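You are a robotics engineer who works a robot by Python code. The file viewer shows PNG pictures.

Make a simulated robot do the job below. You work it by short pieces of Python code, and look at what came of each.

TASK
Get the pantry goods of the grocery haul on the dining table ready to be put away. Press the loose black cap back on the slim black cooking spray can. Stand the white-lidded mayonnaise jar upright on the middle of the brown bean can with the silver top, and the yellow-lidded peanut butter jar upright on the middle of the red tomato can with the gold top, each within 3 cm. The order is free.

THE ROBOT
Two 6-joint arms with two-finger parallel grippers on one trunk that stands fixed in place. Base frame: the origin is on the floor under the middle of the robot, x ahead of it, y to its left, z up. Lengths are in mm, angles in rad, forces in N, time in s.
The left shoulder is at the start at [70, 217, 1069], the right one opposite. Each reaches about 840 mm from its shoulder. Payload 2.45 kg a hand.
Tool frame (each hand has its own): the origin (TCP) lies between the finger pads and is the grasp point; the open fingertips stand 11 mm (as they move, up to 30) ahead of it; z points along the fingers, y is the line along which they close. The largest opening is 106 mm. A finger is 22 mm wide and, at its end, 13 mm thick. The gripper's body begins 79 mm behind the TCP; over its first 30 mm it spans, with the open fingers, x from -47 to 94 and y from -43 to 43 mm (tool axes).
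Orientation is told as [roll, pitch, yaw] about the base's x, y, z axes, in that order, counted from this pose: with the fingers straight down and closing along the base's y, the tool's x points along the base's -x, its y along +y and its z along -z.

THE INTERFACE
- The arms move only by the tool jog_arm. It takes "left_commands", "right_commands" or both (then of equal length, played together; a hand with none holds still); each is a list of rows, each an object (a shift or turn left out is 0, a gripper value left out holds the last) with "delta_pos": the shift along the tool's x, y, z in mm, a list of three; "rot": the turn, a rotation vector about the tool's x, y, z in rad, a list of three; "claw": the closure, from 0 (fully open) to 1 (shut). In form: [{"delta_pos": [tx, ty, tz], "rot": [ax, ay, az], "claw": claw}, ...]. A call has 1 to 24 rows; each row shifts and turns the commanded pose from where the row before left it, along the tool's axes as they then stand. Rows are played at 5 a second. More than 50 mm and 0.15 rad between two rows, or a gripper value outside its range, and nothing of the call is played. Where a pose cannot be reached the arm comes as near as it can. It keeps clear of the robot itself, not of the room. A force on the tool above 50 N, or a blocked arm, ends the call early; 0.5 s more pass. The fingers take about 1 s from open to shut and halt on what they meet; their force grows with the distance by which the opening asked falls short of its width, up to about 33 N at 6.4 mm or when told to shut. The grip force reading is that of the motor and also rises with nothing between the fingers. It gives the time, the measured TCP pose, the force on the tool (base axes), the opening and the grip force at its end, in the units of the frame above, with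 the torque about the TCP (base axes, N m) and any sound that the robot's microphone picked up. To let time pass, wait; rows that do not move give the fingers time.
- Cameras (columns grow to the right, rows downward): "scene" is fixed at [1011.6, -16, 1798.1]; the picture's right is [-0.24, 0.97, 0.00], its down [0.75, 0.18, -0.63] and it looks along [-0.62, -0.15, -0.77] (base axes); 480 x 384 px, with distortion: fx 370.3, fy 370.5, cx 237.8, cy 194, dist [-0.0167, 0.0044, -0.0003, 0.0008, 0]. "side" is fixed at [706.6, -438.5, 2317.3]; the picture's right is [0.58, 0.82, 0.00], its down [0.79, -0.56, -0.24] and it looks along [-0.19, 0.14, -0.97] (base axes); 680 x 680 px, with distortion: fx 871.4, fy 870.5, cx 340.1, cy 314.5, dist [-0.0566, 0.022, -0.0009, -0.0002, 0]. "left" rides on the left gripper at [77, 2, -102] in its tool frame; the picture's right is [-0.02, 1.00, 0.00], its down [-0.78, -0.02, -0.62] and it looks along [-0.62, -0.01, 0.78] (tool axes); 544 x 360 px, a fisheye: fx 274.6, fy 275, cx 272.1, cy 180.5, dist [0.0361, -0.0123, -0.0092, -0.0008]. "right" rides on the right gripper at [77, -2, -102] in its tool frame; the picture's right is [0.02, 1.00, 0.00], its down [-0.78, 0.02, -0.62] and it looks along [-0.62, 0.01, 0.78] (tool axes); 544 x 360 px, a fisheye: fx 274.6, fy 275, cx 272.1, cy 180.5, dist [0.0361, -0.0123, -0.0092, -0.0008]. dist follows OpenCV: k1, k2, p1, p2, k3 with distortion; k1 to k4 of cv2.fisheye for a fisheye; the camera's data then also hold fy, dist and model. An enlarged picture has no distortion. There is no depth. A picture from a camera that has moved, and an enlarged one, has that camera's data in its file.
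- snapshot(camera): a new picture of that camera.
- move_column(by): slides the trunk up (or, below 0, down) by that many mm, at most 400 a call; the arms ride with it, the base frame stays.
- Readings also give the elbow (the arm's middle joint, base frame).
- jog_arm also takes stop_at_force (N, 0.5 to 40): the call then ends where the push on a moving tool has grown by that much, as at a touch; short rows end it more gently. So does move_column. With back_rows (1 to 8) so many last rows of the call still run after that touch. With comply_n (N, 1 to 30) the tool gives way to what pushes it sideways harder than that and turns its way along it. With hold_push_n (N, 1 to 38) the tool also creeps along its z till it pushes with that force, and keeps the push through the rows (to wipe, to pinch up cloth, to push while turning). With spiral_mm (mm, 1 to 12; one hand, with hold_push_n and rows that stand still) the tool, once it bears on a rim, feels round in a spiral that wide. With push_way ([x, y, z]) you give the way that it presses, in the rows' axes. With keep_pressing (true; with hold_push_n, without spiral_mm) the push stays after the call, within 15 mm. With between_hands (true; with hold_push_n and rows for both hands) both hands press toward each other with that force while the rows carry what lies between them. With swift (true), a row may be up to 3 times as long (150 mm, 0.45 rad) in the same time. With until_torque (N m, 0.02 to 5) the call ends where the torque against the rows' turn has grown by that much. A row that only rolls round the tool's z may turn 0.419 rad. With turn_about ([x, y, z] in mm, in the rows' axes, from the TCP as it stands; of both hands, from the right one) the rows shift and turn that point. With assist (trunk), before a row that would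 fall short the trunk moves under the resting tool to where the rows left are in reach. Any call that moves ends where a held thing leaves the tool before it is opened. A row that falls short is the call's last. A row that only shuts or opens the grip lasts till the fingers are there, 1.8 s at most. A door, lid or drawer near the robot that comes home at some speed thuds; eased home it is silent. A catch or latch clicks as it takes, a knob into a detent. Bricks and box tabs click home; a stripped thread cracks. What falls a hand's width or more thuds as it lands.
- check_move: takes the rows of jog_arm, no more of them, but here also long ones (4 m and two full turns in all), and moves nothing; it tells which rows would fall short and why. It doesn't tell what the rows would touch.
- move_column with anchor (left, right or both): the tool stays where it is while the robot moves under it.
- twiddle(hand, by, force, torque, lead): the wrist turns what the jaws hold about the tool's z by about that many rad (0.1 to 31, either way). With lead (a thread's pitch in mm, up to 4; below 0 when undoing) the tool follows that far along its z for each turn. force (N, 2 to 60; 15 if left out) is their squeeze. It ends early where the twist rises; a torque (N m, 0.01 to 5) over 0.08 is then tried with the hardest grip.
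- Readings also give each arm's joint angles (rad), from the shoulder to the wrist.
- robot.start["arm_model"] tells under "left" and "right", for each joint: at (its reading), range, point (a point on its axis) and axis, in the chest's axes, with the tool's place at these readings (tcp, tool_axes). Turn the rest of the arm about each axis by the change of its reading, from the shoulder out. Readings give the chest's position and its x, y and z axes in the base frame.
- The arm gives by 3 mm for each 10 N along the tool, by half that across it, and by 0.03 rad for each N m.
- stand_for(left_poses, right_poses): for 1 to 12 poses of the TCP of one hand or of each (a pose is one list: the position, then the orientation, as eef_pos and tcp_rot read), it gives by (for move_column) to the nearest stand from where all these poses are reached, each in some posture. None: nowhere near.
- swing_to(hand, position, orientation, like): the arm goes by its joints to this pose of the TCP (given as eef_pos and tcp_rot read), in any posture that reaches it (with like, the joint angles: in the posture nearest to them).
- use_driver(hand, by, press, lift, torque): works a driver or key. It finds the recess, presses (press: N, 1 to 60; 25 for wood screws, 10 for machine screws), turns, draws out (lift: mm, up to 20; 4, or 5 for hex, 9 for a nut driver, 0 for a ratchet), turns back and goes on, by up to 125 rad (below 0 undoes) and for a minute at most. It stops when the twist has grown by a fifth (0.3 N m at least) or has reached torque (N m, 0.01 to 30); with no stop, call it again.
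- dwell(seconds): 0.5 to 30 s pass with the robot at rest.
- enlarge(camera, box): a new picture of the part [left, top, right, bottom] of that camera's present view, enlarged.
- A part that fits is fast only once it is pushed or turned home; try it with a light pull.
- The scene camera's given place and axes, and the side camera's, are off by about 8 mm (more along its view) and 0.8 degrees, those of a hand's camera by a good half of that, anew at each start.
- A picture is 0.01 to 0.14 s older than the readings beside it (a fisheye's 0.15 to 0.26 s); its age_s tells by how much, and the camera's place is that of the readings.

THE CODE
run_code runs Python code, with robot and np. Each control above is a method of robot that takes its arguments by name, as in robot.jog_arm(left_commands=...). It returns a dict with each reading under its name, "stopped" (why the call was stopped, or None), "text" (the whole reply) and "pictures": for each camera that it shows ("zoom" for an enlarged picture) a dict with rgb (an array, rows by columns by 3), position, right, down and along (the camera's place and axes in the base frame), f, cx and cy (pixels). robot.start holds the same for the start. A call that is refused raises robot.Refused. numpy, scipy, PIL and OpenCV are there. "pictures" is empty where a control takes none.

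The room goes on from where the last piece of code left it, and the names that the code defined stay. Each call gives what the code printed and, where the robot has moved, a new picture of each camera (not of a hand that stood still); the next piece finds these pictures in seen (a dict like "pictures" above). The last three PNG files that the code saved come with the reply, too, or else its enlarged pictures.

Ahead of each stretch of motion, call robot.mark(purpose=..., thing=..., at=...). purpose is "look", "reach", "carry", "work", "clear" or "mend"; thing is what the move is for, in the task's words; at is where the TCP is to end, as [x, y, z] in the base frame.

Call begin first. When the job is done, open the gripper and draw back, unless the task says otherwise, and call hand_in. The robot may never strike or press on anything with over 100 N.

Request:
begin()

```text
The code runs in /workdir/runs/start0.
clock: 0.0
left_eef_pos: [401.8, 337.7, 955.0]
left_tcp_rot: [0.0, 0.002, -0.001]
left_contact_force: [0.0, 0.2, -0.9]
left_wrist_torque: [-0.02, -0.01, 0.03]
left_opening: 106.2
left_finger_force: 0.1
left_joint angles: [-0.035, 2.337, 0.0, 2.077, 2.257, -1.196, 0.384]
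left_elbow: [107.7, 429.0, 1273.5]
right_eef_pos: [317.4, -422.1, 1102.1]
right_tcp_rot: [0.0, 0.001, 0.001]
right_contact_force: [0.4, -0.2, 0.2]
right_wrist_torque: [0.02, -0.02, -0.01]
right_opening: 106.3
right_finger_force: 0.1
right_joint angles: [0.585, 1.916, 0.0, 1.909, 2.091, -2.011, 0.353]
right_elbow: [36.5, -497.8, 1171.3]
trunk travel left (down, up): [-541.0, 399.0]
chest position: [1.6, -0.9, 1067.8]
chest axes: [[1.0, 0.0002, -0.0017], [-0.0002, 1.0, 0.0004], [0.0017, -0.0004, 1.0]]
at 0 s; pictures: scene, right, left, side
```

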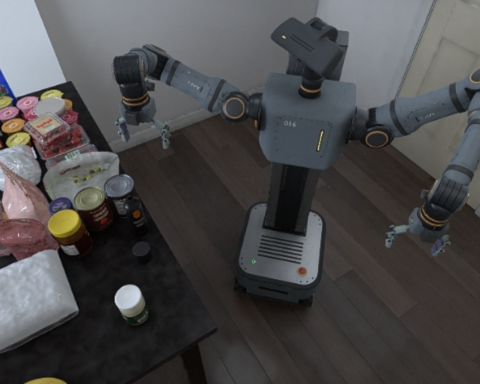

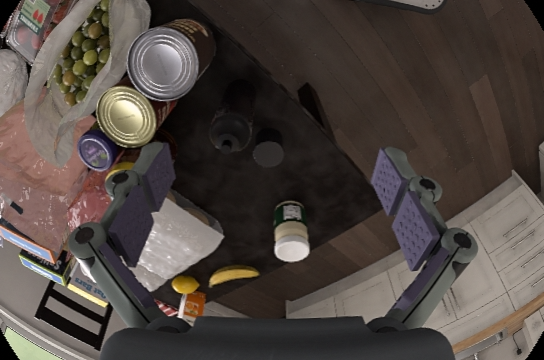

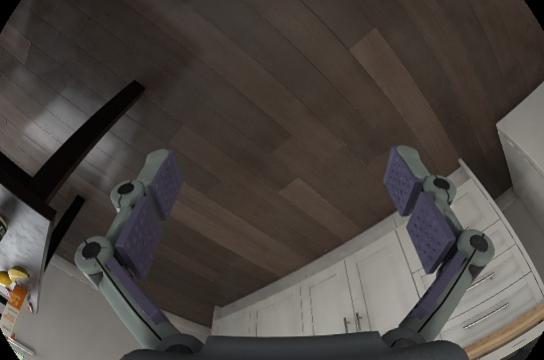

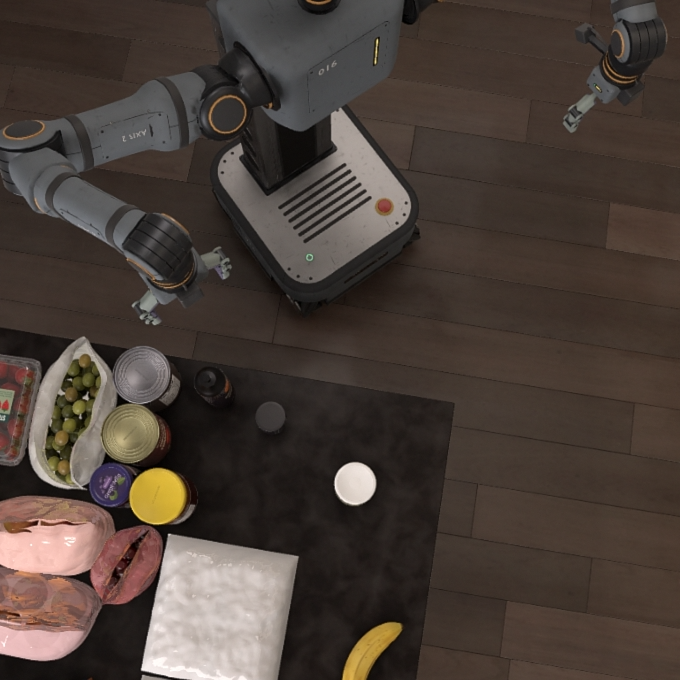

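```python
from PIL import Image
import cv2
print(robot.start.keys())
print(robot.start['arm_model'])
for k,v in robot.start['pictures'].items():
    print(k,{a:b for a,b in v.items() if a!='rgb'})
Z={}
def zoom(cam,box,name):
    r=robot.enlarge(camera=cam,box=box)
    p=r['pictures']['zoom']
    Z[name]=p
    Image.fromarray(p['rgb']).save(name+'.png')
    print(name,p['rgb'].shape,{a:b for a,b in p.items() if a!='rgb'})
    return p
zoom('side',[80,330,300,550],'s1')
zoom('scene',[30,160,180,340],'c1')
zoom('right',[70,0,320,200],'r1')
```

```text
dict_keys(['stopped', 'text', 'clock', 'left_eef_pos', 'left_tcp_rot', 'left_contact_force', 'left_wrist_torque', 'left_opening', 'left_finger_force', 'left_joint angles', 'left_elbow', 'right_eef_pos', 'right_tcp_rot', 'right_contact_force', 'right_wrist_torque', 'right_opening', 'right_finger_force', 'right_joint angles', 'right_elbow', 'trunk travel left (down, up)', 'chest position', 'chest axes', 'pictures', 'arm_model'])
{'left': {'at': [-0.03526, 2.33717, 0.0, 2.07607, 2.25654, -1.19503, 0.38432], 'range': [[-1.15192, 2.96706], [-0.40143, 2.56563], [0.0, 0.0], [0.03491, 2.51327], [-2.86234, 2.86234], [-2.00713, 0.95993], [-3.00197, 3.00197]], 'point': [[68.2, 148.0, 0.5], [68.2, 217.1, 0.5], [70.2, 281.4, 62.3], [104.6, 431.6, 205.7], [208.6, 414.2, 185.5], [397.9, 337.7, 105.5], [398.0, 337.7, 50.5]], 'axis': [[0.0, -1.0, 0.0004], [0.9994, 0.0, -0.0335], [0.0, 0.0, 0.0], [-0.0241, 0.6932, -0.7203], [-0.8633, 0.3489, 0.3647], [-0.3749, -0.9271, -0.0006], [-0.0025, 0.0004, 1.0]], 'slides': [False, False, False, False, False, False, False], 'tcp': [398.4, 337.6, -111.5], 'tool_axes': [[-1.0, 0.0, -0.0025], [0.0, 1.0, -0.0004], [0.0025, -0.0004, -1.0]]}, 'right': {'at': [0.58416, 1.91637, 0.0, 1.90887, 2.09073, -2.01097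, 0.35186], 'range': [[-1.15192, 2.96706], [-0.40143, 2.56563], [0.0, 0.0], [0.03491, 2.51327], [-2.86234, 2.86234], [-2.00713, 0.95993], [-3.00197, 3.00197]], 'point': [[68.2, -147.3, 0.6], [68.2, -216.3, 0.6], [51.4, -300.3, 25.9], [37.0, -496.3, 101.1], [127.5, -490.3, 158.6], [313.4, -421.9, 252.4], [313.6, -421.9, 197.4]], 'axis': [[0.0, -1.0, 0.0004], [-0.8332, -0.0002, -0.553], [0.0, 0.0, 0.0], [-0.5203, 0.3391, 0.7838], [0.8482, 0.3122, 0.428], [0.3449, -0.9386, 0.0012], [0.0023, -0.0004, -1.0]], 'slides': [False, False, False, False, False, False, False], 'tcp': [313.9, -421.9, 35.4], 'tool_axes': [[-1.0, -0.0003, -0.0023], [-0.0003, 1.0, -0.0004], [0.0023, -0.0004, -1.0]]}}
scene {'position': array([1011.6,  -16. , 1798.1]), 'right': array([-0.237 ,  0.9715,  0.    ]), 'down': array([ 0.7507,  0.1831, -0.6348]), 'along': array([-0.6167, -0.1504, -0.7727]), 'f': 370.3, 'cx': 237.8, 'cy': 194.0, 'fy': 370.5, 'dist': array([-0.0167,  0.0044, -0.0003,  0.0008,  0.    ]), 'model': 'radial', 'age_s': 0.092}
right {'position': array([ 242.4, -423.2, 1203.7]), 'right': array([-0.0222,  0.9998, -0.0012]), 'down': array([0.7837, 0.0182, 0.6209]), 'along': array([ 0.6208,  0.0129, -0.7839]), 'f': 274.6, 'cx': 272.1, 'cy': 180.5, 'fy': 275.0, 'dist': array([ 0.0361, -0.0123, -0.0092, -0.0008]), 'model': 'fisheye', 'age_s': 0.197}
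left {'position': array([ 323.7,  338. , 1056.8]), 'right': array([2.190e-02, 9.998e-01, 5.000e-04]), 'down': array([ 0.784 , -0.0175,  0.6206]), 'along': array([ 0.6205, -0.0132, -0.7842]), 'f': 274.6, 'cx': 272.1, 'cy': 180.5, 'fy': 275.0, 'dist': array([ 0.0361, -0.0123, -0.0092, -0.0008]), 'model': 'fisheye', 'age_s': 0.177}
side {'position': array([ 706.6, -438.5, 2317.3]), 'right': array([0.5765, 0.8171, 0.    ]), 'down': array([ 0.7939, -0.5602, -0.2364]), 'along': array([-0.1932,  0.1363, -0.9716]), 'f': 871.4, 'cx': 340.1, 'cy': 314.5, 'fy': 870.5, 'dist': array([-0.0566,  0.022 , -0.0009, -0.0002,  0.    ]), 'model': 'radial', 'age_s': 0.118}
s1 (680, 680, 3) {'position': array([ 706.6, -438.5, 2317.3]), 'right': array([0.5765, 0.8171, 0.    ]), 'down': array([ 0.7939, -0.5602, -0.2364]), 'along': array([-0.1932,  0.1363, -0.9716]), 'f': 2663.3, 'cx': 802.3, 'cy': -47.6, 'age_s': 0.118}
c1 (384, 480, 3) {'position': array([1011.6,  -16. , 1798.1]), 'right': array([-0.237 ,  0.9715,  0.    ]), 'down': array([ 0.7507,  0.1831, -0.6348]), 'along': array([-0.6167, -0.1504, -0.7727]), 'f': 784.1, 'cx': 519.0, 'cy': 72.2, 'age_s': 0.092}
r1 (544, 544, 3) {'position': array([ 242.4, -423.2, 1203.7]), 'right': array([-0.0222,  0.9998, -0.0012]), 'down': array([0.7837, 0.0182, 0.6209]), 'along': array([ 0.6208,  0.0129, -0.7839]), 'f': 419.5, 'cx': 458.4, 'cy': 458.2, 'age_s': 0.197}
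at 0 s; pictures: s1.png, c1.png, r1.png
```

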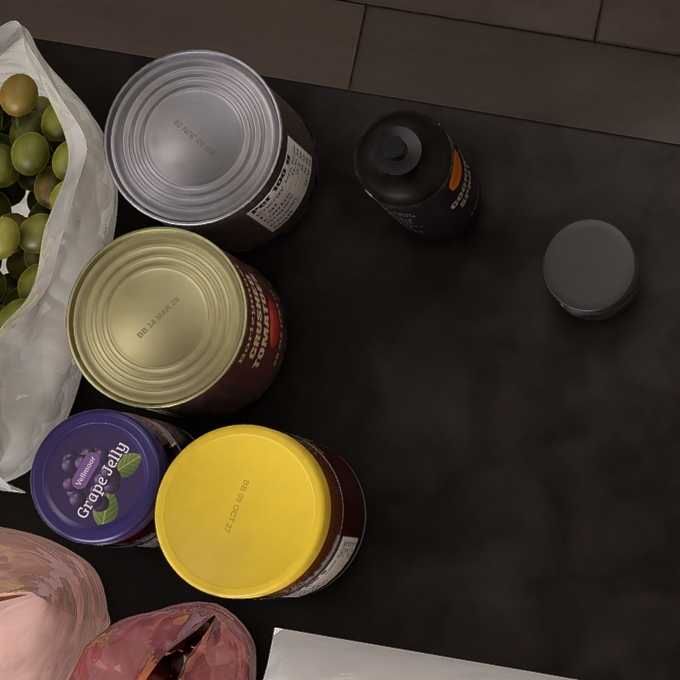

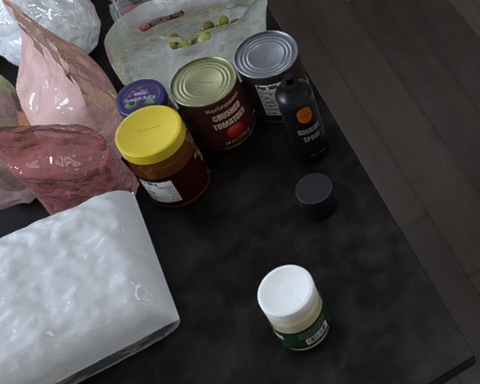

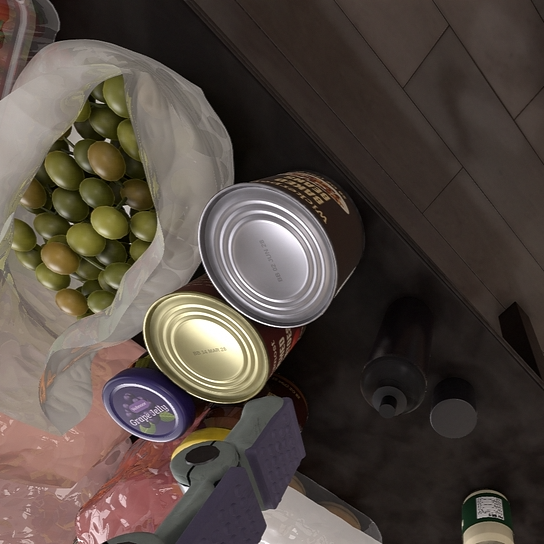

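```python
def zoomg(cam,box,name,gamma=0.55,scale=1):
    p=zoom(cam,box,name)
    im=(255*(p['rgb']/255.)**gamma).astype(np.uint8)
    if scale!=1: im=cv2.resize(im,None,fx=scale,fy=scale,interpolation=cv2.INTER_CUBIC)
    Image.fromarray(im).save(name+'.png')
zoomg('side',[180,340,300,460],'s2')
zoomg('scene',[100,185,190,275],'c2',scale=2)
zoomg('right',[195,70,305,180],'r2')
```

```text
s2 (680, 680, 3) {'position': array([ 706.6, -438.5, 2317.3]), 'right': array([0.5765, 0.8171, 0.    ]), 'down': array([ 0.7939, -0.5602, -0.2364]), 'along': array([-0.1932,  0.1363, -0.9716]), 'f': 4911.5, 'cx': 905.6, 'cy': -144.1, 'age_s': 0.118}
c2 (384, 480, 3) {'position': array([1011.6,  -16. , 1798.1]), 'right': array([-0.237 ,  0.9715,  0.    ]), 'down': array([ 0.7507,  0.1831, -0.6348]), 'along': array([-0.6167, -0.1504, -0.7727]), 'f': 1574.6, 'cx': 635.7, 'cy': 38.1, 'age_s': 0.092}
r2 (544, 544, 3) {'position': array([ 242.4, -423.2, 1203.7]), 'right': array([-0.0222,  0.9998, -0.0012]), 'down': array([0.7837, 0.0182, 0.6209]), 'along': array([ 0.6208,  0.0129, -0.7839]), 'f': 1260.1, 'cx': 383.1, 'cy': 546.2, 'age_s': 0.197}
at 0 s; pictures: s2.png, c2.png, r2.png
```

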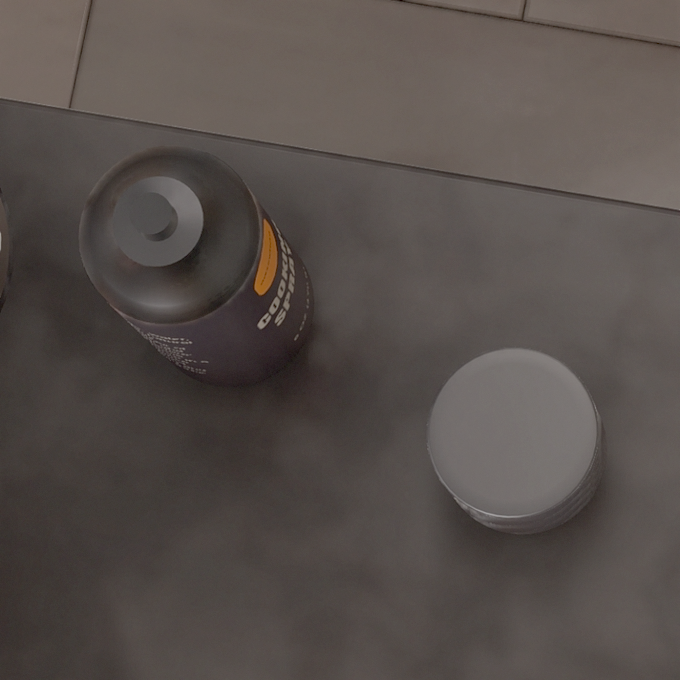

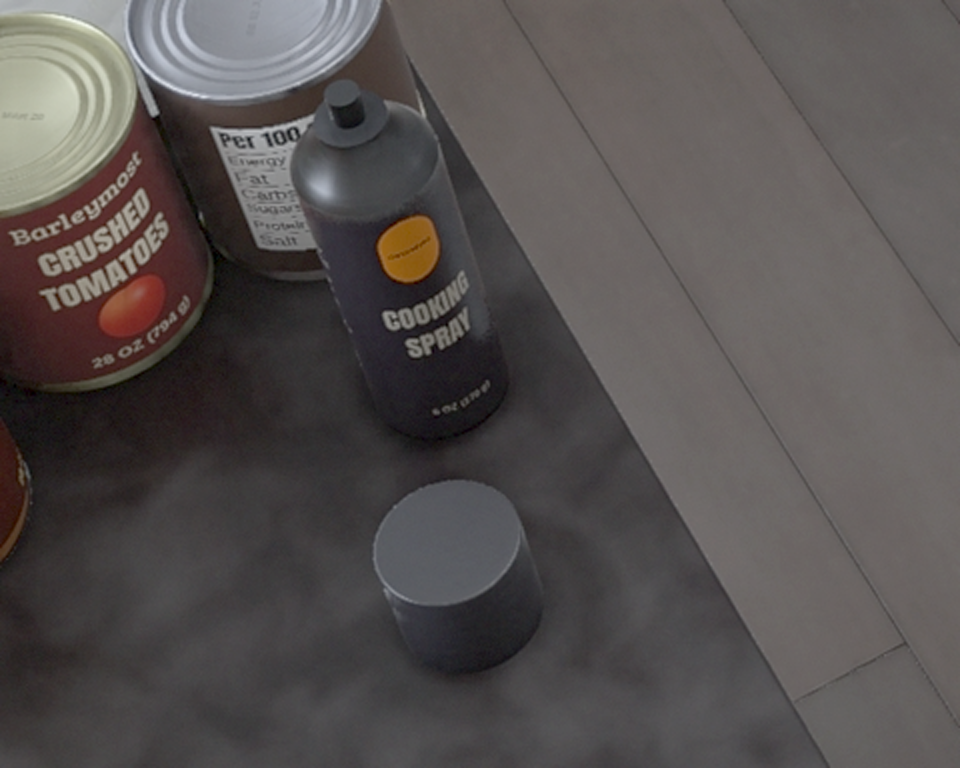

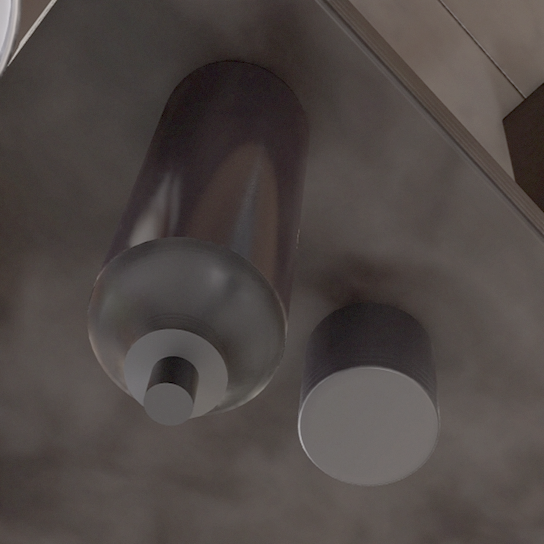

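```python
def ray(p,u,v):
    if 'dist' in p:
        K=np.array([[p['f'],0,p['cx']],[0,p['fy'],p['cy']],[0,0,1.]])
        pts=np.array([[[u,v]]],float)
        if p['model']=='fisheye': x,y=cv2.fisheye.undistortPoints(pts,K,np.array(p['dist']))[0,0]
        else: x,y=cv2.undistortPoints(pts,K,np.array(p['dist']))[0,0]
    else:
        x=(u-p['cx'])/p['f']; y=(v-p['cy'])/p['f']
    d=x*np.array(p['right'])+y*np.array(p['down'])+np.array(p['along'])
    return np.array(p['position'],float),d/np.linalg.norm(d)
def proj(p,X):
    X=np.atleast_2d(X)-p['position']
    c=np.stack([X@p['right'],X@p['down'],X@p['along']],1)
    if 'dist' in p:
        K=np.array([[p['f'],0,p['cx']],[0,p['fy'],p['cy']],[0,0,1.]])
        if p['model']=='fisheye': return cv2.fisheye.projectPoints(c[None],np.zeros(3),np.zeros(3),K,np.array(p['dist']))[0][0]
        return cv2.projectPoints(c,np.zeros(3),np.zeros(3),K,np.array(p['dist']))[0][:,0]
    return np.stack([p['cx']+p['f']*c[:,0]/c[:,2],p['cy']+p['f']*c[:,1]/c[:,2]],1)
def tri(obs):
    A=np.zeros((3,3));b=np.zeros(3);R=[]
    for n,u,v in obs:
        o,d=ray(Z[n],u,v);M=np.eye(3)-np.outer(d,d);A+=M;b+=M@o;R.append((o,M))
    X=np.linalg.solve(A,b)
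    return X.round(1),[(M@(o-X)).round(1) for o,M in R]
def atz(p,u,v,z):
    o,d=ray(p,u,v);return o+d*(z-o[2])/d[2]
print('nozzle',tri([('s2',146,213),('c2',343/2,94/2),('r2',168,403)]))
print('cap',tri([('s2',513,432),('c2',449/2,542/2),('r2',368,426)]))
print('bean',tri([('s1',194,138),('c1',266,55),('r1',268,254)]))
print('tom',tri([('s1',157,318),('c1',204,82),('r1',207,348)]))
print('jelly',tri([('s1',98,477),('c1',141,99),('r1',144,409)]))
print('pb',tri([('s1',242,512),('c1',149,130)]))
zoomg('side',[300,430,410,540],'s3',0.8)
zoomg('scene',[90,270,170,334],'c3',0.8,scale=2)
zoomg('right',[250,190,330,270],'r3',0.8)
```

```text
nozzle (array([ 405.5, -482.6,  945.6]), [array([-10. ,   1.4,   2.2]), array([ 10.1, -12.1,  -0.2]), array([-0. , 10.7, -2. ])])
cap (array([ 496.6, -432.8,  814.2]), [array([-9.6,  2.2,  1.4]), array([ 10.9, -11.5,  -0.6]), array([-1.3,  9.2, -0.8])])
bean (array([ 320.8, -574.1,  867.4]), [array([-9.2,  4.7,  2.1]), array([  9.4, -14.5,   2. ]), array([-0.2,  9.9, -4.1])])
tom (array([ 394.5, -642.8,  868.8]), [array([-10.5,   4.6,   1.7]), array([  9.2, -12.4,   2.5]), array([ 1.4,  7.8, -4.2])])
jelly (array([ 450.8, -712.7,  877.8]), [array([-11.6,   5.6,   1.1]), array([ 10. , -10.9,   2.4]), array([ 1.6,  5.3, -3.5])])
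pb (array([ 512.5, -657.1,  906.5]), [array([-9.8,  6.9,  0.4]), array([ 9.8, -6.9, -0.4])])
s3 (680, 680, 3) {'position': array([ 706.6, -438.5, 2317.3]), 'right': array([0.5765, 0.8171, 0.    ]), 'down': array([ 0.7939, -0.5602, -0.2364]), 'along': array([-0.1932,  0.1363, -0.9716]), 'f': 5335.2, 'cx': 248.1, 'cy': -708.9, 'age_s': 0.118}
c3 (384, 480, 3) {'position': array([1011.6,  -16. , 1798.1]), 'right': array([-0.237 ,  0.9715,  0.    ]), 'down': array([ 0.7507,  0.1831, -0.6348]), 'along': array([-0.6167, -0.1504, -0.7727]), 'f': 2199.0, 'cx': 883.2, 'cy': -451.9, 'age_s': 0.092}
r3 (544, 544, 3) {'position': array([ 242.4, -423.2, 1203.7]), 'right': array([-0.0222,  0.9998, -0.0012]), 'down': array([0.7837, 0.0182, 0.6209]), 'along': array([ 0.6208,  0.0129, -0.7839]), 'f': 1776.1, 'cx': 149.7, 'cy': -61.5, 'age_s': 0.197}
at 0 s; pictures: s3.png, c3.png, r3.png
```

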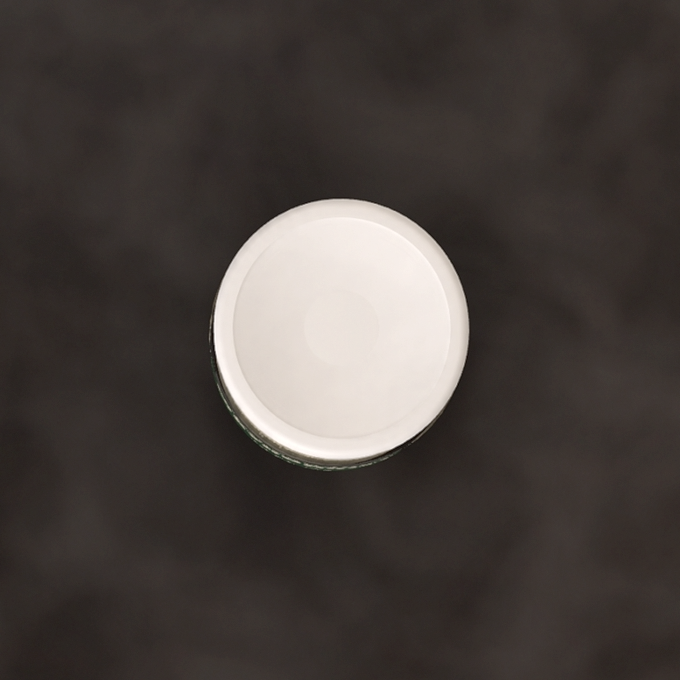

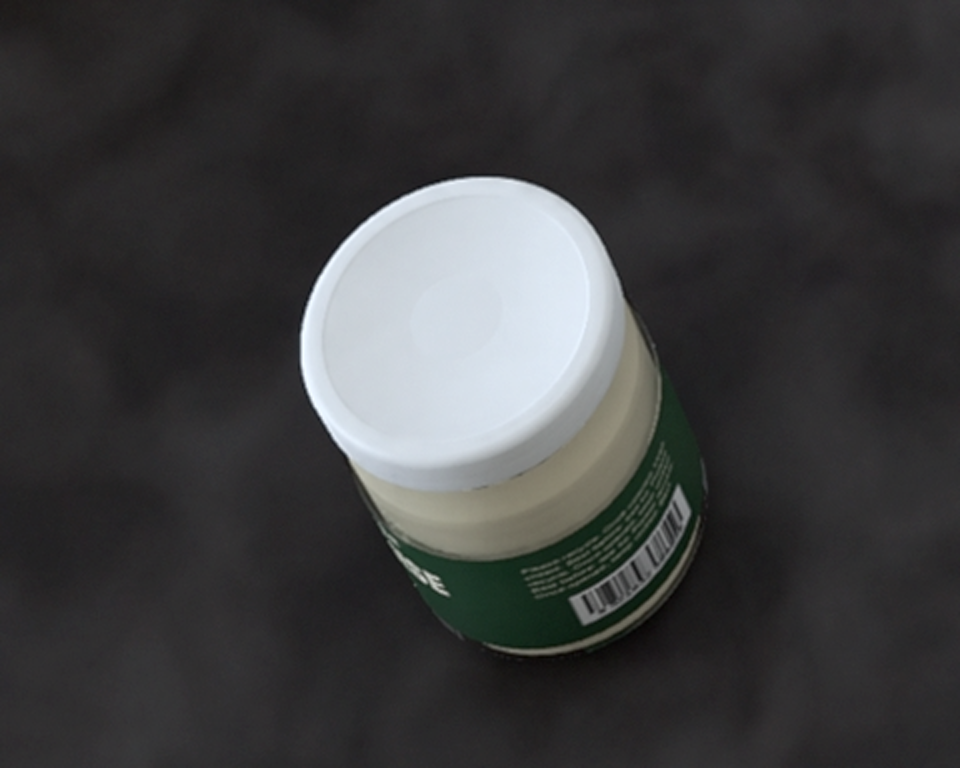

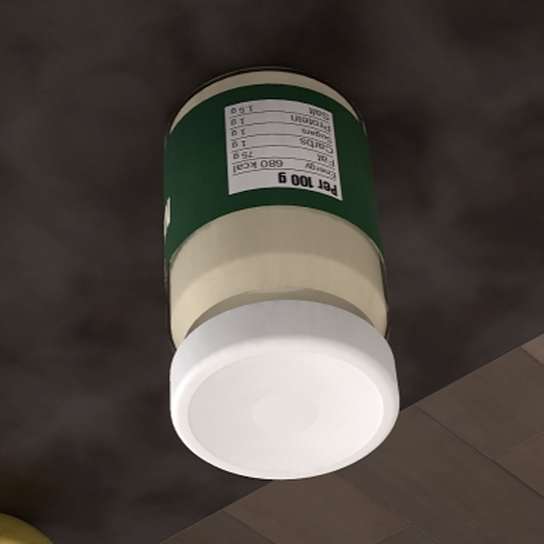

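```python
print('mayo',tri([('s3',342,327),('c3',456/2,319/2),('r3',285,412)]))
zoomg('side',[115,205,245,335],'sg',0.7)
zoomg('scene',[95,60,195,160],'cg',0.7,scale=2)
zoomg('side',[550,10,680,140],'sgl',0.7)
```

```text
mayo (array([ 675.3, -381.7,  881.8]), [array([-9.5,  2.3,  0.4]), array([10.7, -9.7,  0.2]), array([-1.2,  7.4, -0.5])])
sg (680, 680, 3) {'position': array([ 706.6, -438.5, 2317.3]), 'right': array([0.5765, 0.8171, 0.    ]), 'down': array([ 0.7939, -0.5602, -0.2364]), 'along': array([-0.1932,  0.1363, -0.9716]), 'f': 4528.6, 'cx': 1174.6, 'cy': 572.0, 'age_s': 0.118}
cg (384, 480, 3) {'position': array([1011.6,  -16. , 1798.1]), 'right': array([-0.237 ,  0.9715,  0.    ]), 'down': array([ 0.7507,  0.1831, -0.6348]), 'along': array([-0.6167, -0.1504, -0.7727]), 'f': 1414.6, 'cx': 596.0, 'cy': 513.7, 'age_s': 0.092}
sgl (680, 680, 3) {'position': array([ 706.6, -438.5, 2317.3]), 'right': array([0.5765, 0.8171, 0.    ]), 'down': array([ 0.7939, -0.5602, -0.2364]), 'along': array([-0.1932,  0.1363, -0.9716]), 'f': 4432.4, 'cx': -1073.6, 'cy': 1571.5, 'age_s': 0.118}
at 0 s; pictures: sg.png, cg.png, sgl.png
```

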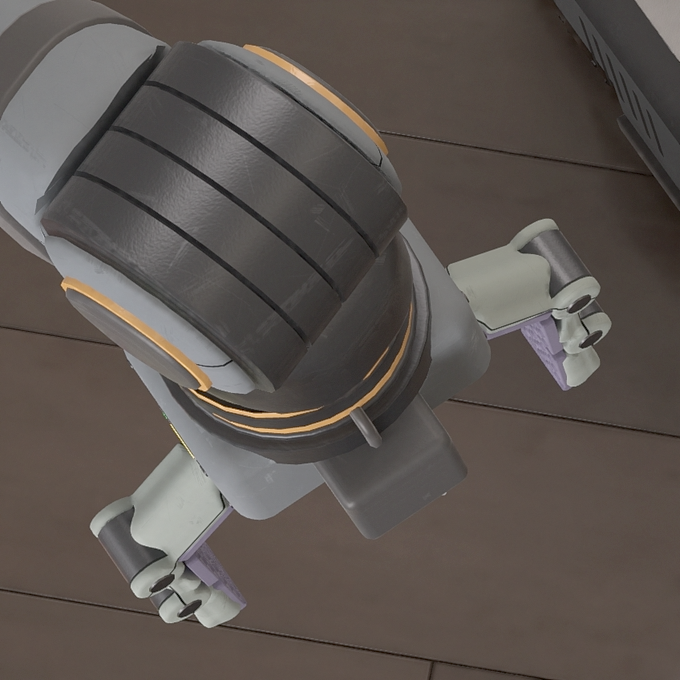

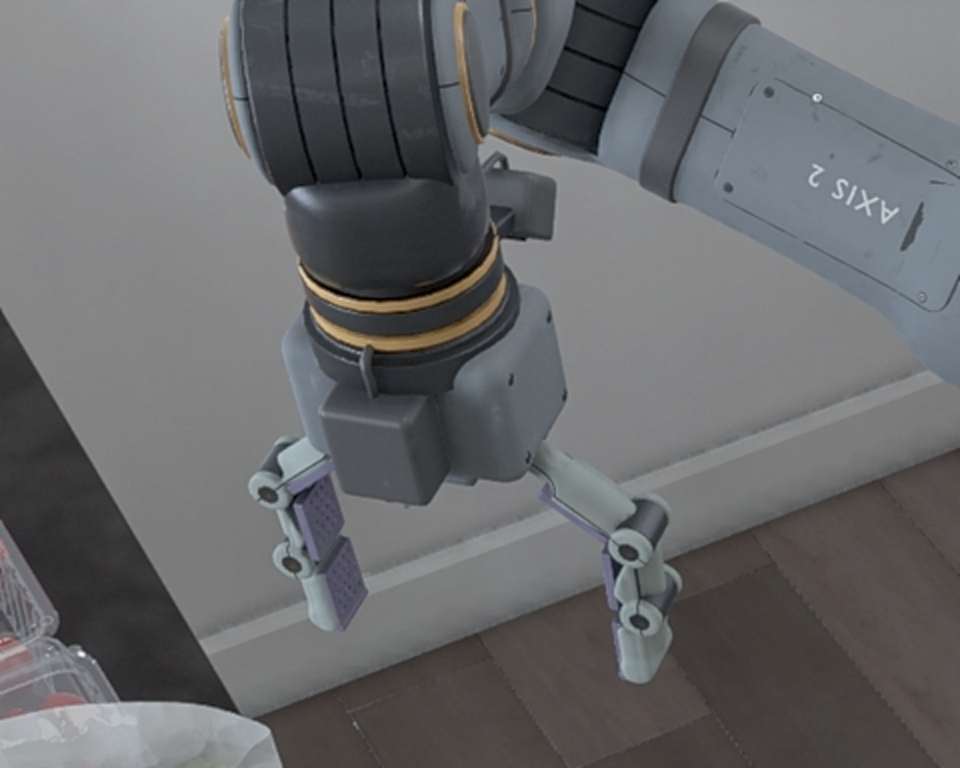

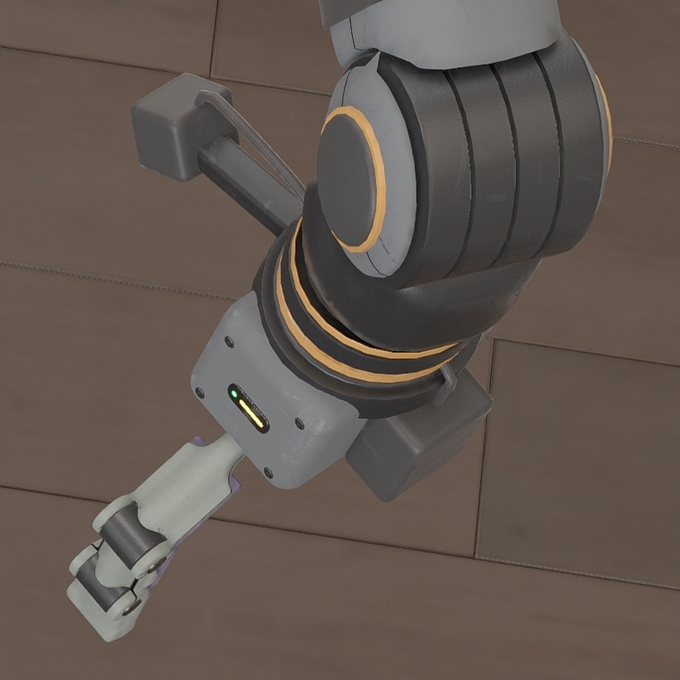

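```python
zoomg('scene',[370,180,470,270],'cgl',0.7,scale=2)
zoomg('scene',[15,170,140,270],'c4',0.7,scale=2)
zoomg('side',[80,445,220,585],'s4',0.7)
```

```text
cgl (384, 480, 3) {'position': array([1011.6,  -16. , 1798.1]), 'right': array([-0.237 ,  0.9715,  0.    ]), 'down': array([ 0.7507,  0.1831, -0.6348]), 'along': array([-0.6167, -0.1504, -0.7727]), 'f': 1571.8, 'cx': -536.4, 'cy': 59.6, 'age_s': 0.092}
c4 (384, 480, 3) {'position': array([1011.6,  -16. , 1798.1]), 'right': array([-0.237 ,  0.9715,  0.    ]), 'down': array([ 0.7507,  0.1831, -0.6348]), 'along': array([-0.6167, -0.1504, -0.7727]), 'f': 1405.0, 'cx': 851.7, 'cy': 92.4, 'age_s': 0.092}
s4 (680, 680, 3) {'position': array([ 706.6, -438.5, 2317.3]), 'right': array([0.5765, 0.8171, 0.    ]), 'down': array([ 0.7939, -0.5602, -0.2364]), 'along': array([-0.1932,  0.1363, -0.9716]), 'f': 4151.4, 'cx': 1252.5, 'cy': -624.3, 'age_s': 0.118}
at 0 s; pictures: cgl.png, c4.png, s4.png
```

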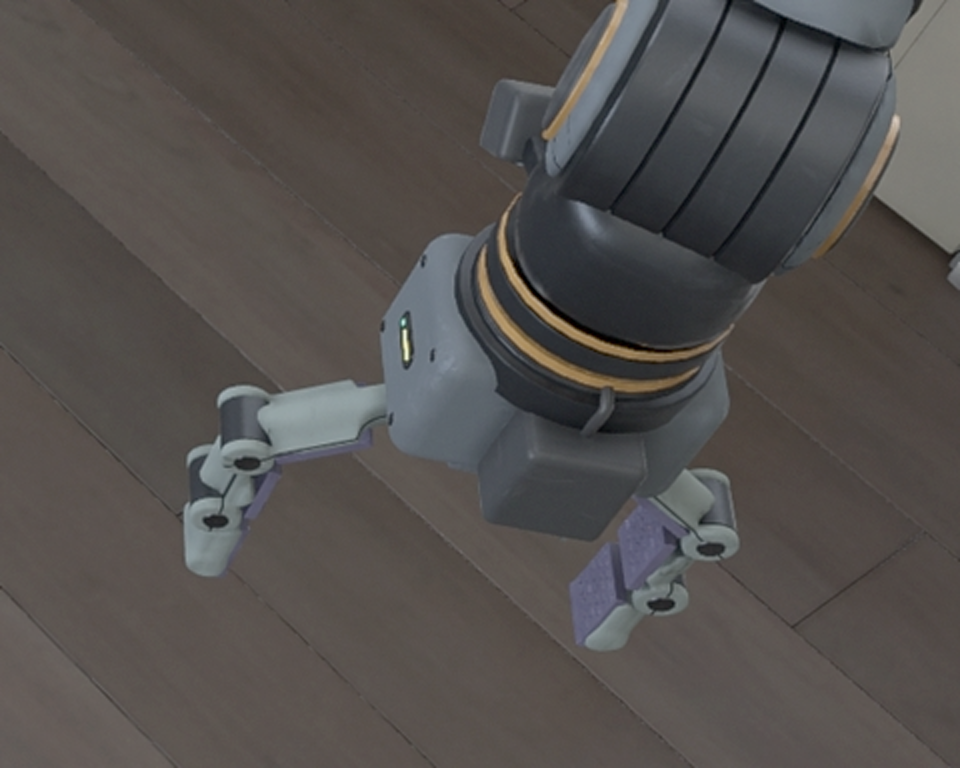

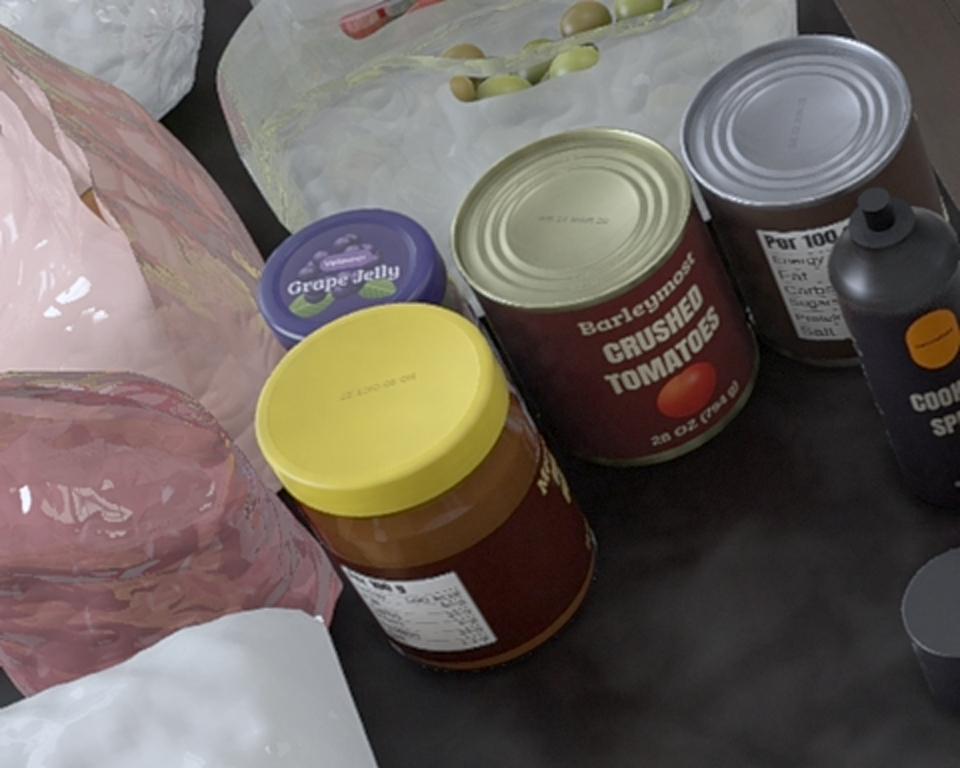

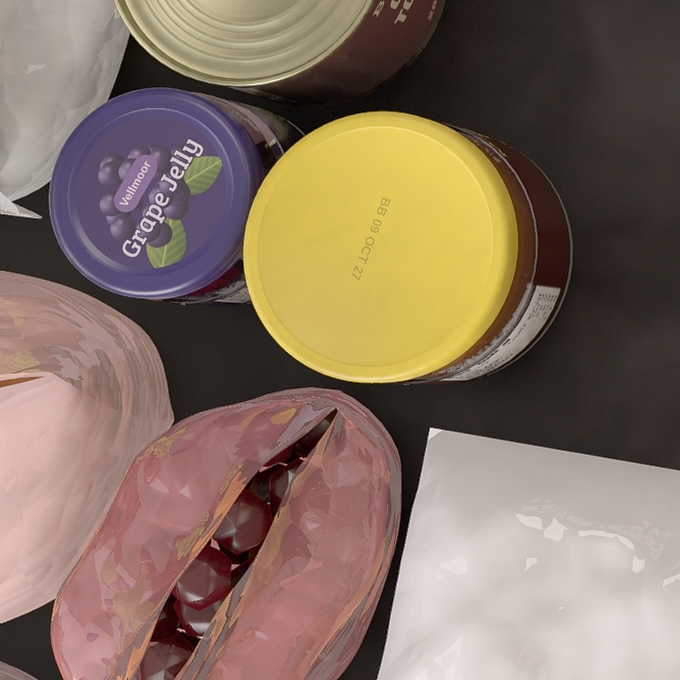

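```python
zoomg('right',[60,130,190,260],'rf1',0.7)
zoomg('right',[360,135,490,265],'rf2',0.7)
zoomg('right',[70,10,230,170],'r4',0.7)
```

```text
rf1 (544, 544, 3) {'position': array([ 242.4, -423.2, 1203.7]), 'right': array([-0.0222,  0.9998, -0.0012]), 'down': array([0.7837, 0.0182, 0.6209]), 'along': array([ 0.6208,  0.0129, -0.7839]), 'f': 799.8, 'cx': 789.9, 'cy': 215.9, 'age_s': 0.197}
rf2 (544, 544, 3) {'position': array([ 242.4, -423.2, 1203.7]), 'right': array([-0.0222,  0.9998, -0.0012]), 'down': array([0.7837, 0.0182, 0.6209]), 'along': array([ 0.6208,  0.0129, -0.7839]), 'f': 772.2, 'cx': -255.8, 'cy': 197.8, 'age_s': 0.197}
r4 (544, 544, 3) {'position': array([ 242.4, -423.2, 1203.7]), 'right': array([-0.0222,  0.9998, -0.0012]), 'down': array([0.7837, 0.0182, 0.6209]), 'along': array([ 0.6208,  0.0129, -0.7839]), 'f': 597.8, 'cx': 636.0, 'cy': 551.5, 'age_s': 0.197}
at 0 s; pictures: rf1.png, rf2.png, r4.png
```

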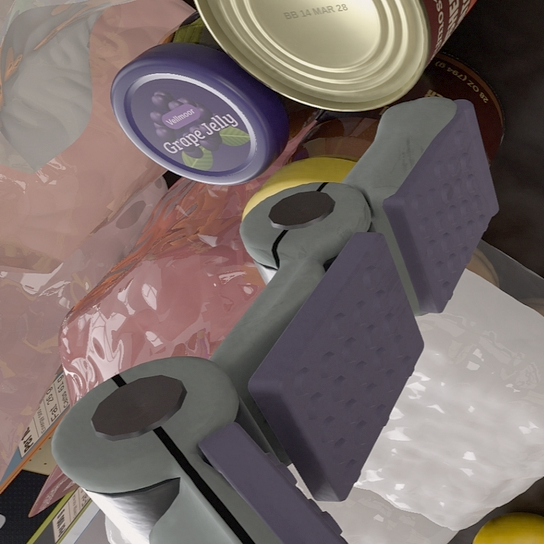

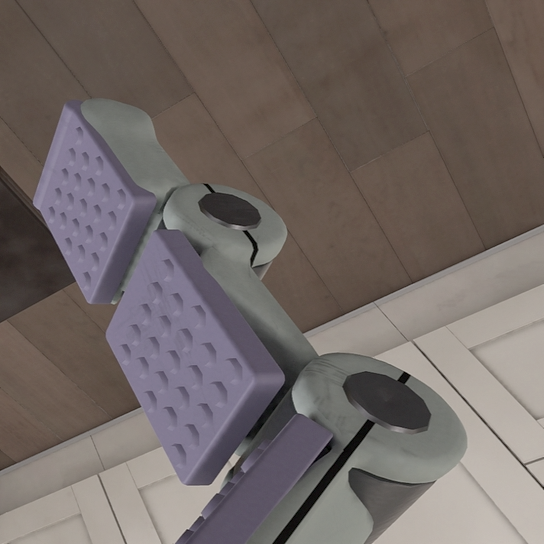

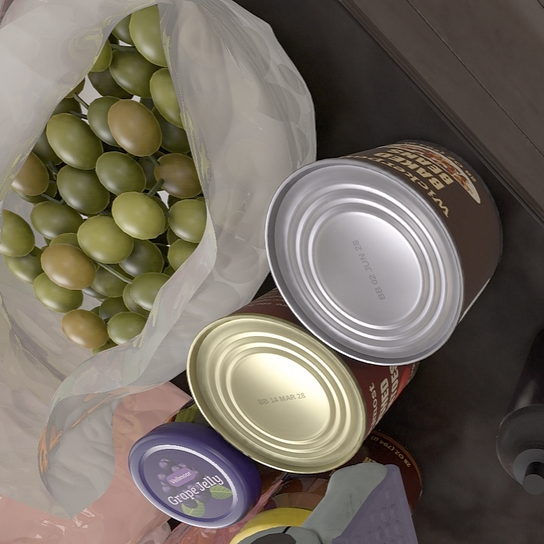

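```python
from scipy.spatial.transform import Rotation as Rot
from scipy.optimize import least_squares
R0=np.diag([-1.,1,-1])
def RT(rpy): return Rot.from_euler('xyz',rpy).as_matrix()@R0
S=robot.start
TP={}  # tool pose for hand pictures
for n in ['r1','r2','r3','r4','rf1','rf2']: TP[n]=(np.array(S['right_eef_pos']),RT(S['right_tcp_rot']))
def camof(n):
    p=Z[n]['position']
    if abs(p[2]-2317.3)<1: return 0
    if abs(p[2]-1798.1)<1: return 1
    return 2
def corr(n,E):
    p=dict(Z[n]); c=camof(n); e=E[c]
    B=np.stack([p['right'],p['down'],p['along']],1)
    B2=B@Rot.from_rotvec(e[3:]).as_matrix()
    p['position']=p['position']+B@e[:3]; p['right'],p['down'],p['along']=B2.T
    return p
pts={'nozzle':[('s2',146,213),('c2',171.3,46.8),('r2',168,403)],
'cap':[('s2',513,432),('c2',224.3,270.8),('r2',368,426)],
'bean':[('s1',194,138),('c4',397.8,60.5),('r4',368,270)],
'tom':[('s1',157,318),('c4',286.5,109.5),('r4',282,400)],
'jelly':[('s4',150,194),('c4',174,137),('rf1',193,123)],
'pb':[('s4',374,246),('c4',188,197)],
'mayo':[('s3',342,327),('c3',228,159.3),('r3',285,412)]}
PR=(np.array(S['right_eef_pos']),RT(S['right_tcp_rot'])); PL=(np.array(S['left_eef_pos']),RT(S['left_tcp_rot']))
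# name, pose, sx, sy, which pin, u, v
pins=[('sg',PR,-1,1,0,579,304),('sg',PR,-1,1,1,592,339),('sg',PR,-1,-1,0,162,583),('sg',PR,-1,-1,1,189,609),
('cg',PR,-1,-1,0,133.3,246.8),('cg',PR,-1,-1,1,144.8,281.8),('cg',PR,-1,1,0,313.8,275.3),('cg',PR,-1,1,1,318.8,310.3),
('cgl',PL,-1,-1,0,122.8,230.8),('cgl',PL,-1,-1,1,107.3,260.3),('cgl',PL,-1,1,0,354.8,274.3),('cgl',PL,-1,1,1,330.3,301.8),
('sgl',PL,-1,-1,0,155,564),('sgl',PL,-1,-1,1,131,607),
('rf1',PR,1,-1,0,139,405),('rf1',PR,1,-1,1,301,208),('rf2',PR,1,1,0,387,400),('rf2',PR,1,1,1,230,209)]
sig=np.array([[6,6,10,.011,.011,.011],[6,6,10,.011,.011,.011],[3,3,5,.006,.006,.006]])
def BA(verbose=True):
    names=list(pts)
    x0=np.r_[np.zeros(18),[12,70,-50,12,65,-20],np.concatenate([tri(pts[k])[0] for k in names])]
    def res(x):
        E=x[:18].reshape(3,6); g=x[18:24].reshape(2,3); X=x[24:].reshape(-1,3)
        C={}
        def cc(n):
            if n not in C: C[n]=corr(n,E)
            return C[n]
        r=[(E/sig).ravel(),(g[:,0]-12)/1.5]
        def rr(n,u,v,P,s):
            p=cc(n); q=proj(p,P)[0]; dep=(P-p['position'])@p['along']
            return (q-[u,v])*dep/p['f']/s
        for k,P in zip(names,X):
            for n,u,v in pts[k]: r.append(rr(n,u,v,P,0.7 if k not in('jelly','pb') else 1.5))
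        for n,(t,R),sx,sy,w,u,v in pins: r.append(rr(n,u,v,t+R@(g[w]*[sx,sy,1]),0.3 if camof(n)==2 else 1.2))
        return np.concatenate(r)
    s=least_squares(res,x0,x_scale='jac')
    sd=np.sqrt(np.diag(np.linalg.inv(s.jac.T@s.jac)))
    E=s.x[:18].reshape(3,6); X=dict(zip(names,s.x[24:].reshape(-1,3)))
    if verbose:
        print('cost',s.cost,len(s.fun)); print(E.round(4)); print(s.x[18:24].round(1))
        for i,k in enumerate(names): print(k,X[k].round(1),sd[24+3*i:27+3*i].round(1))
        print(s.fun[20:].round(1))
    return E,X
np.set_printoptions(suppress=True,linewidth=160)
E,X=BA()
```

```text
cost 7.026915179966844 96
[[ 1.9311 -1.1248 -4.4222 -0.0034  0.007   0.006 ]
 [ 7.8348  0.007  -4.0446 -0.0002  0.0166  0.0081]
 [-2.1934 -2.2078 -2.2564  0.0039  0.0038 -0.0014]]
[ 12.4  66.5 -50.9  12.6  65.7 -19. ]
nozzle [ 402.7 -473.6  940.6] [0.9 0.7 3.7]
cap [ 495.1 -423.8  806. ] [1.2 0.8 4. ]
bean [ 319.8 -561.9  870.5] [1.1 1.2 4.2]
tom [ 392.1 -630.4  871.1] [1.1 1.3 4.1]
jelly [ 445.4 -701.5  879.5] [1.4 1.8 4.3]
pb [ 507.3 -646.5  897.1] [1.9 2.  5.2]
mayo [ 675.9 -373.6  875.2] [1.2 0.8 4. ]
[ 1.   0.1 -0.6 -0.5 -0.2 -0.6 -0.5  0.  -0.1  0.2  0.4  0.1 -0.8 -0.1  0.5  0.2  0.2  0.5  0.7 -0.  -0.2 -0.1 -0.3 -0.3 -0.1 -0.3 -0.4 -0.   0.3 -0.1  0.
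 -0.  -0.   0.   0.   0.4  0.3 -0.2 -0.  -0.  -0.1 -0.3 -0.4 -0.1 -0.1 -0.   0.1 -0.1 -0.   0.1  0.2  0.1  0.   0.3  0.3  0.1  0.2  0.2  0.1 -0.1  0.1 -0.1
 -0.1  0.   0.   0.  -0.1 -0.  -0.   0.2 -0.1  0.2 -0.1 -0.1  0.  -0.2]
at 0 s; pictures: none, as the robot has not moved
```

```python
def circ(c,r,z,n=180):
    a=np.linspace(0,2*np.pi,n);return np.stack([c[0]+r*np.cos(a),c[1]+r*np.sin(a),np.full(n,z)],1)
def rad(n,k,uvs,z=None):
    p=corr(n,E); z=X[k][2] if z is None else z
    return [round(float(np.linalg.norm(atz(p,u,v,z)[:2]-X[k][:2])),1) for u,v in uvs]
def zfor(n,k,r,u,v):
    o,d=ray(corr(n,E),u,v); q=o[:2]-X[k][:2]
    t=np.roots([d[:2]@d[:2],2*q@d[:2],q@q-r*r]).real.min(); return round(o[2]+t*d[2],1)
print('cap',rad('r2','cap',[(298,426),(439,426),(368,366),(368,487)]),rad('s2','cap',[(427,432),(599,432)]))
print('mayo',rad('s3','mayo',[(215,327),(469,327),(342,199)]))
print('pb',rad('s4','pb',[(244,246),(374,112),(374,381)]))
print('bean',rad('s1','bean',[(105,138),(283,138)]),'tom',rad('s1','tom',[(66,318),(248,318)]))
print('cap bottom',zfor('r2','cap',26.5,370,303),zfor('c2','cap',26.5,235,334))
print('tom bottom',zfor('c4','tom',50.5,330,230))
print('pb bottom',zfor('c4','pb',48,250,332),'lid low',zfor('c4','pb',45.5,200,256))
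print('mayo bottom',zfor('c3','mayo',36,285,327),zfor('r3','mayo',36,262,67),'lid low',zfor('r3','mayo',34.5,280,300))
print('spray bottom',zfor('r2','nozzle',26.5,235,60),zfor('c2','nozzle',26.5,225,217),'shoulder',zfor('r2','nozzle',26.5,190,237),zfor('c2','nozzle',26.5,185,110))
def overlay(n,items,out,scale=2,gamma=0.6):
    p=corr(n,E); im=(255*(p['rgb']/255.)**gamma).astype(np.uint8)
    im=cv2.resize(im,None,fx=scale,fy=scale,interpolation=cv2.INTER_CUBIC)
    for P in items:
        q=(proj(p,P)+.5)*scale-.5
        for a in q[::3] if len(q)>20 else q:
            if np.all(np.abs(a)<5000): cv2.circle(im,(int(round(a[0])),int(round(a[1]))),1,(0,255,0),-1)
    Image.fromarray(im).save(out+'.png')
T=755
its=[circ(X['cap'],26.5,X['cap'][2]),circ(X['cap'],26.5,T),circ(X['nozzle'],26.5,T),circ(X['nozzle'],26.5,900),circ(X['nozzle'],6,X['nozzle'][2]),circ(X['nozzle'],13,X['nozzle'][2]-14)]
overlay('r2',its,'o1');overlay('c2',its,'o2');overlay('s2',its,'o3',1.5)
```

```text
cap [26.5, 26.3, 25.7, 27.9] [26.2, 26.8]
mayo [33.9, 33.8, 34.0]
pb [43.6, 44.4, 44.1]
bean [48.4, 49.5] tom [49.7, 48.7]
cap bottom 758.7 760.1
tom bottom 759.9
pb bottom 765.4 lid low 879.0
mayo bottom 765.5 762.4 lid low 861.6
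spray bottom 761.9 760.6 shoulder 904.2 900.4
at 0 s; pictures: o1.png, o2.png, o3.png
```

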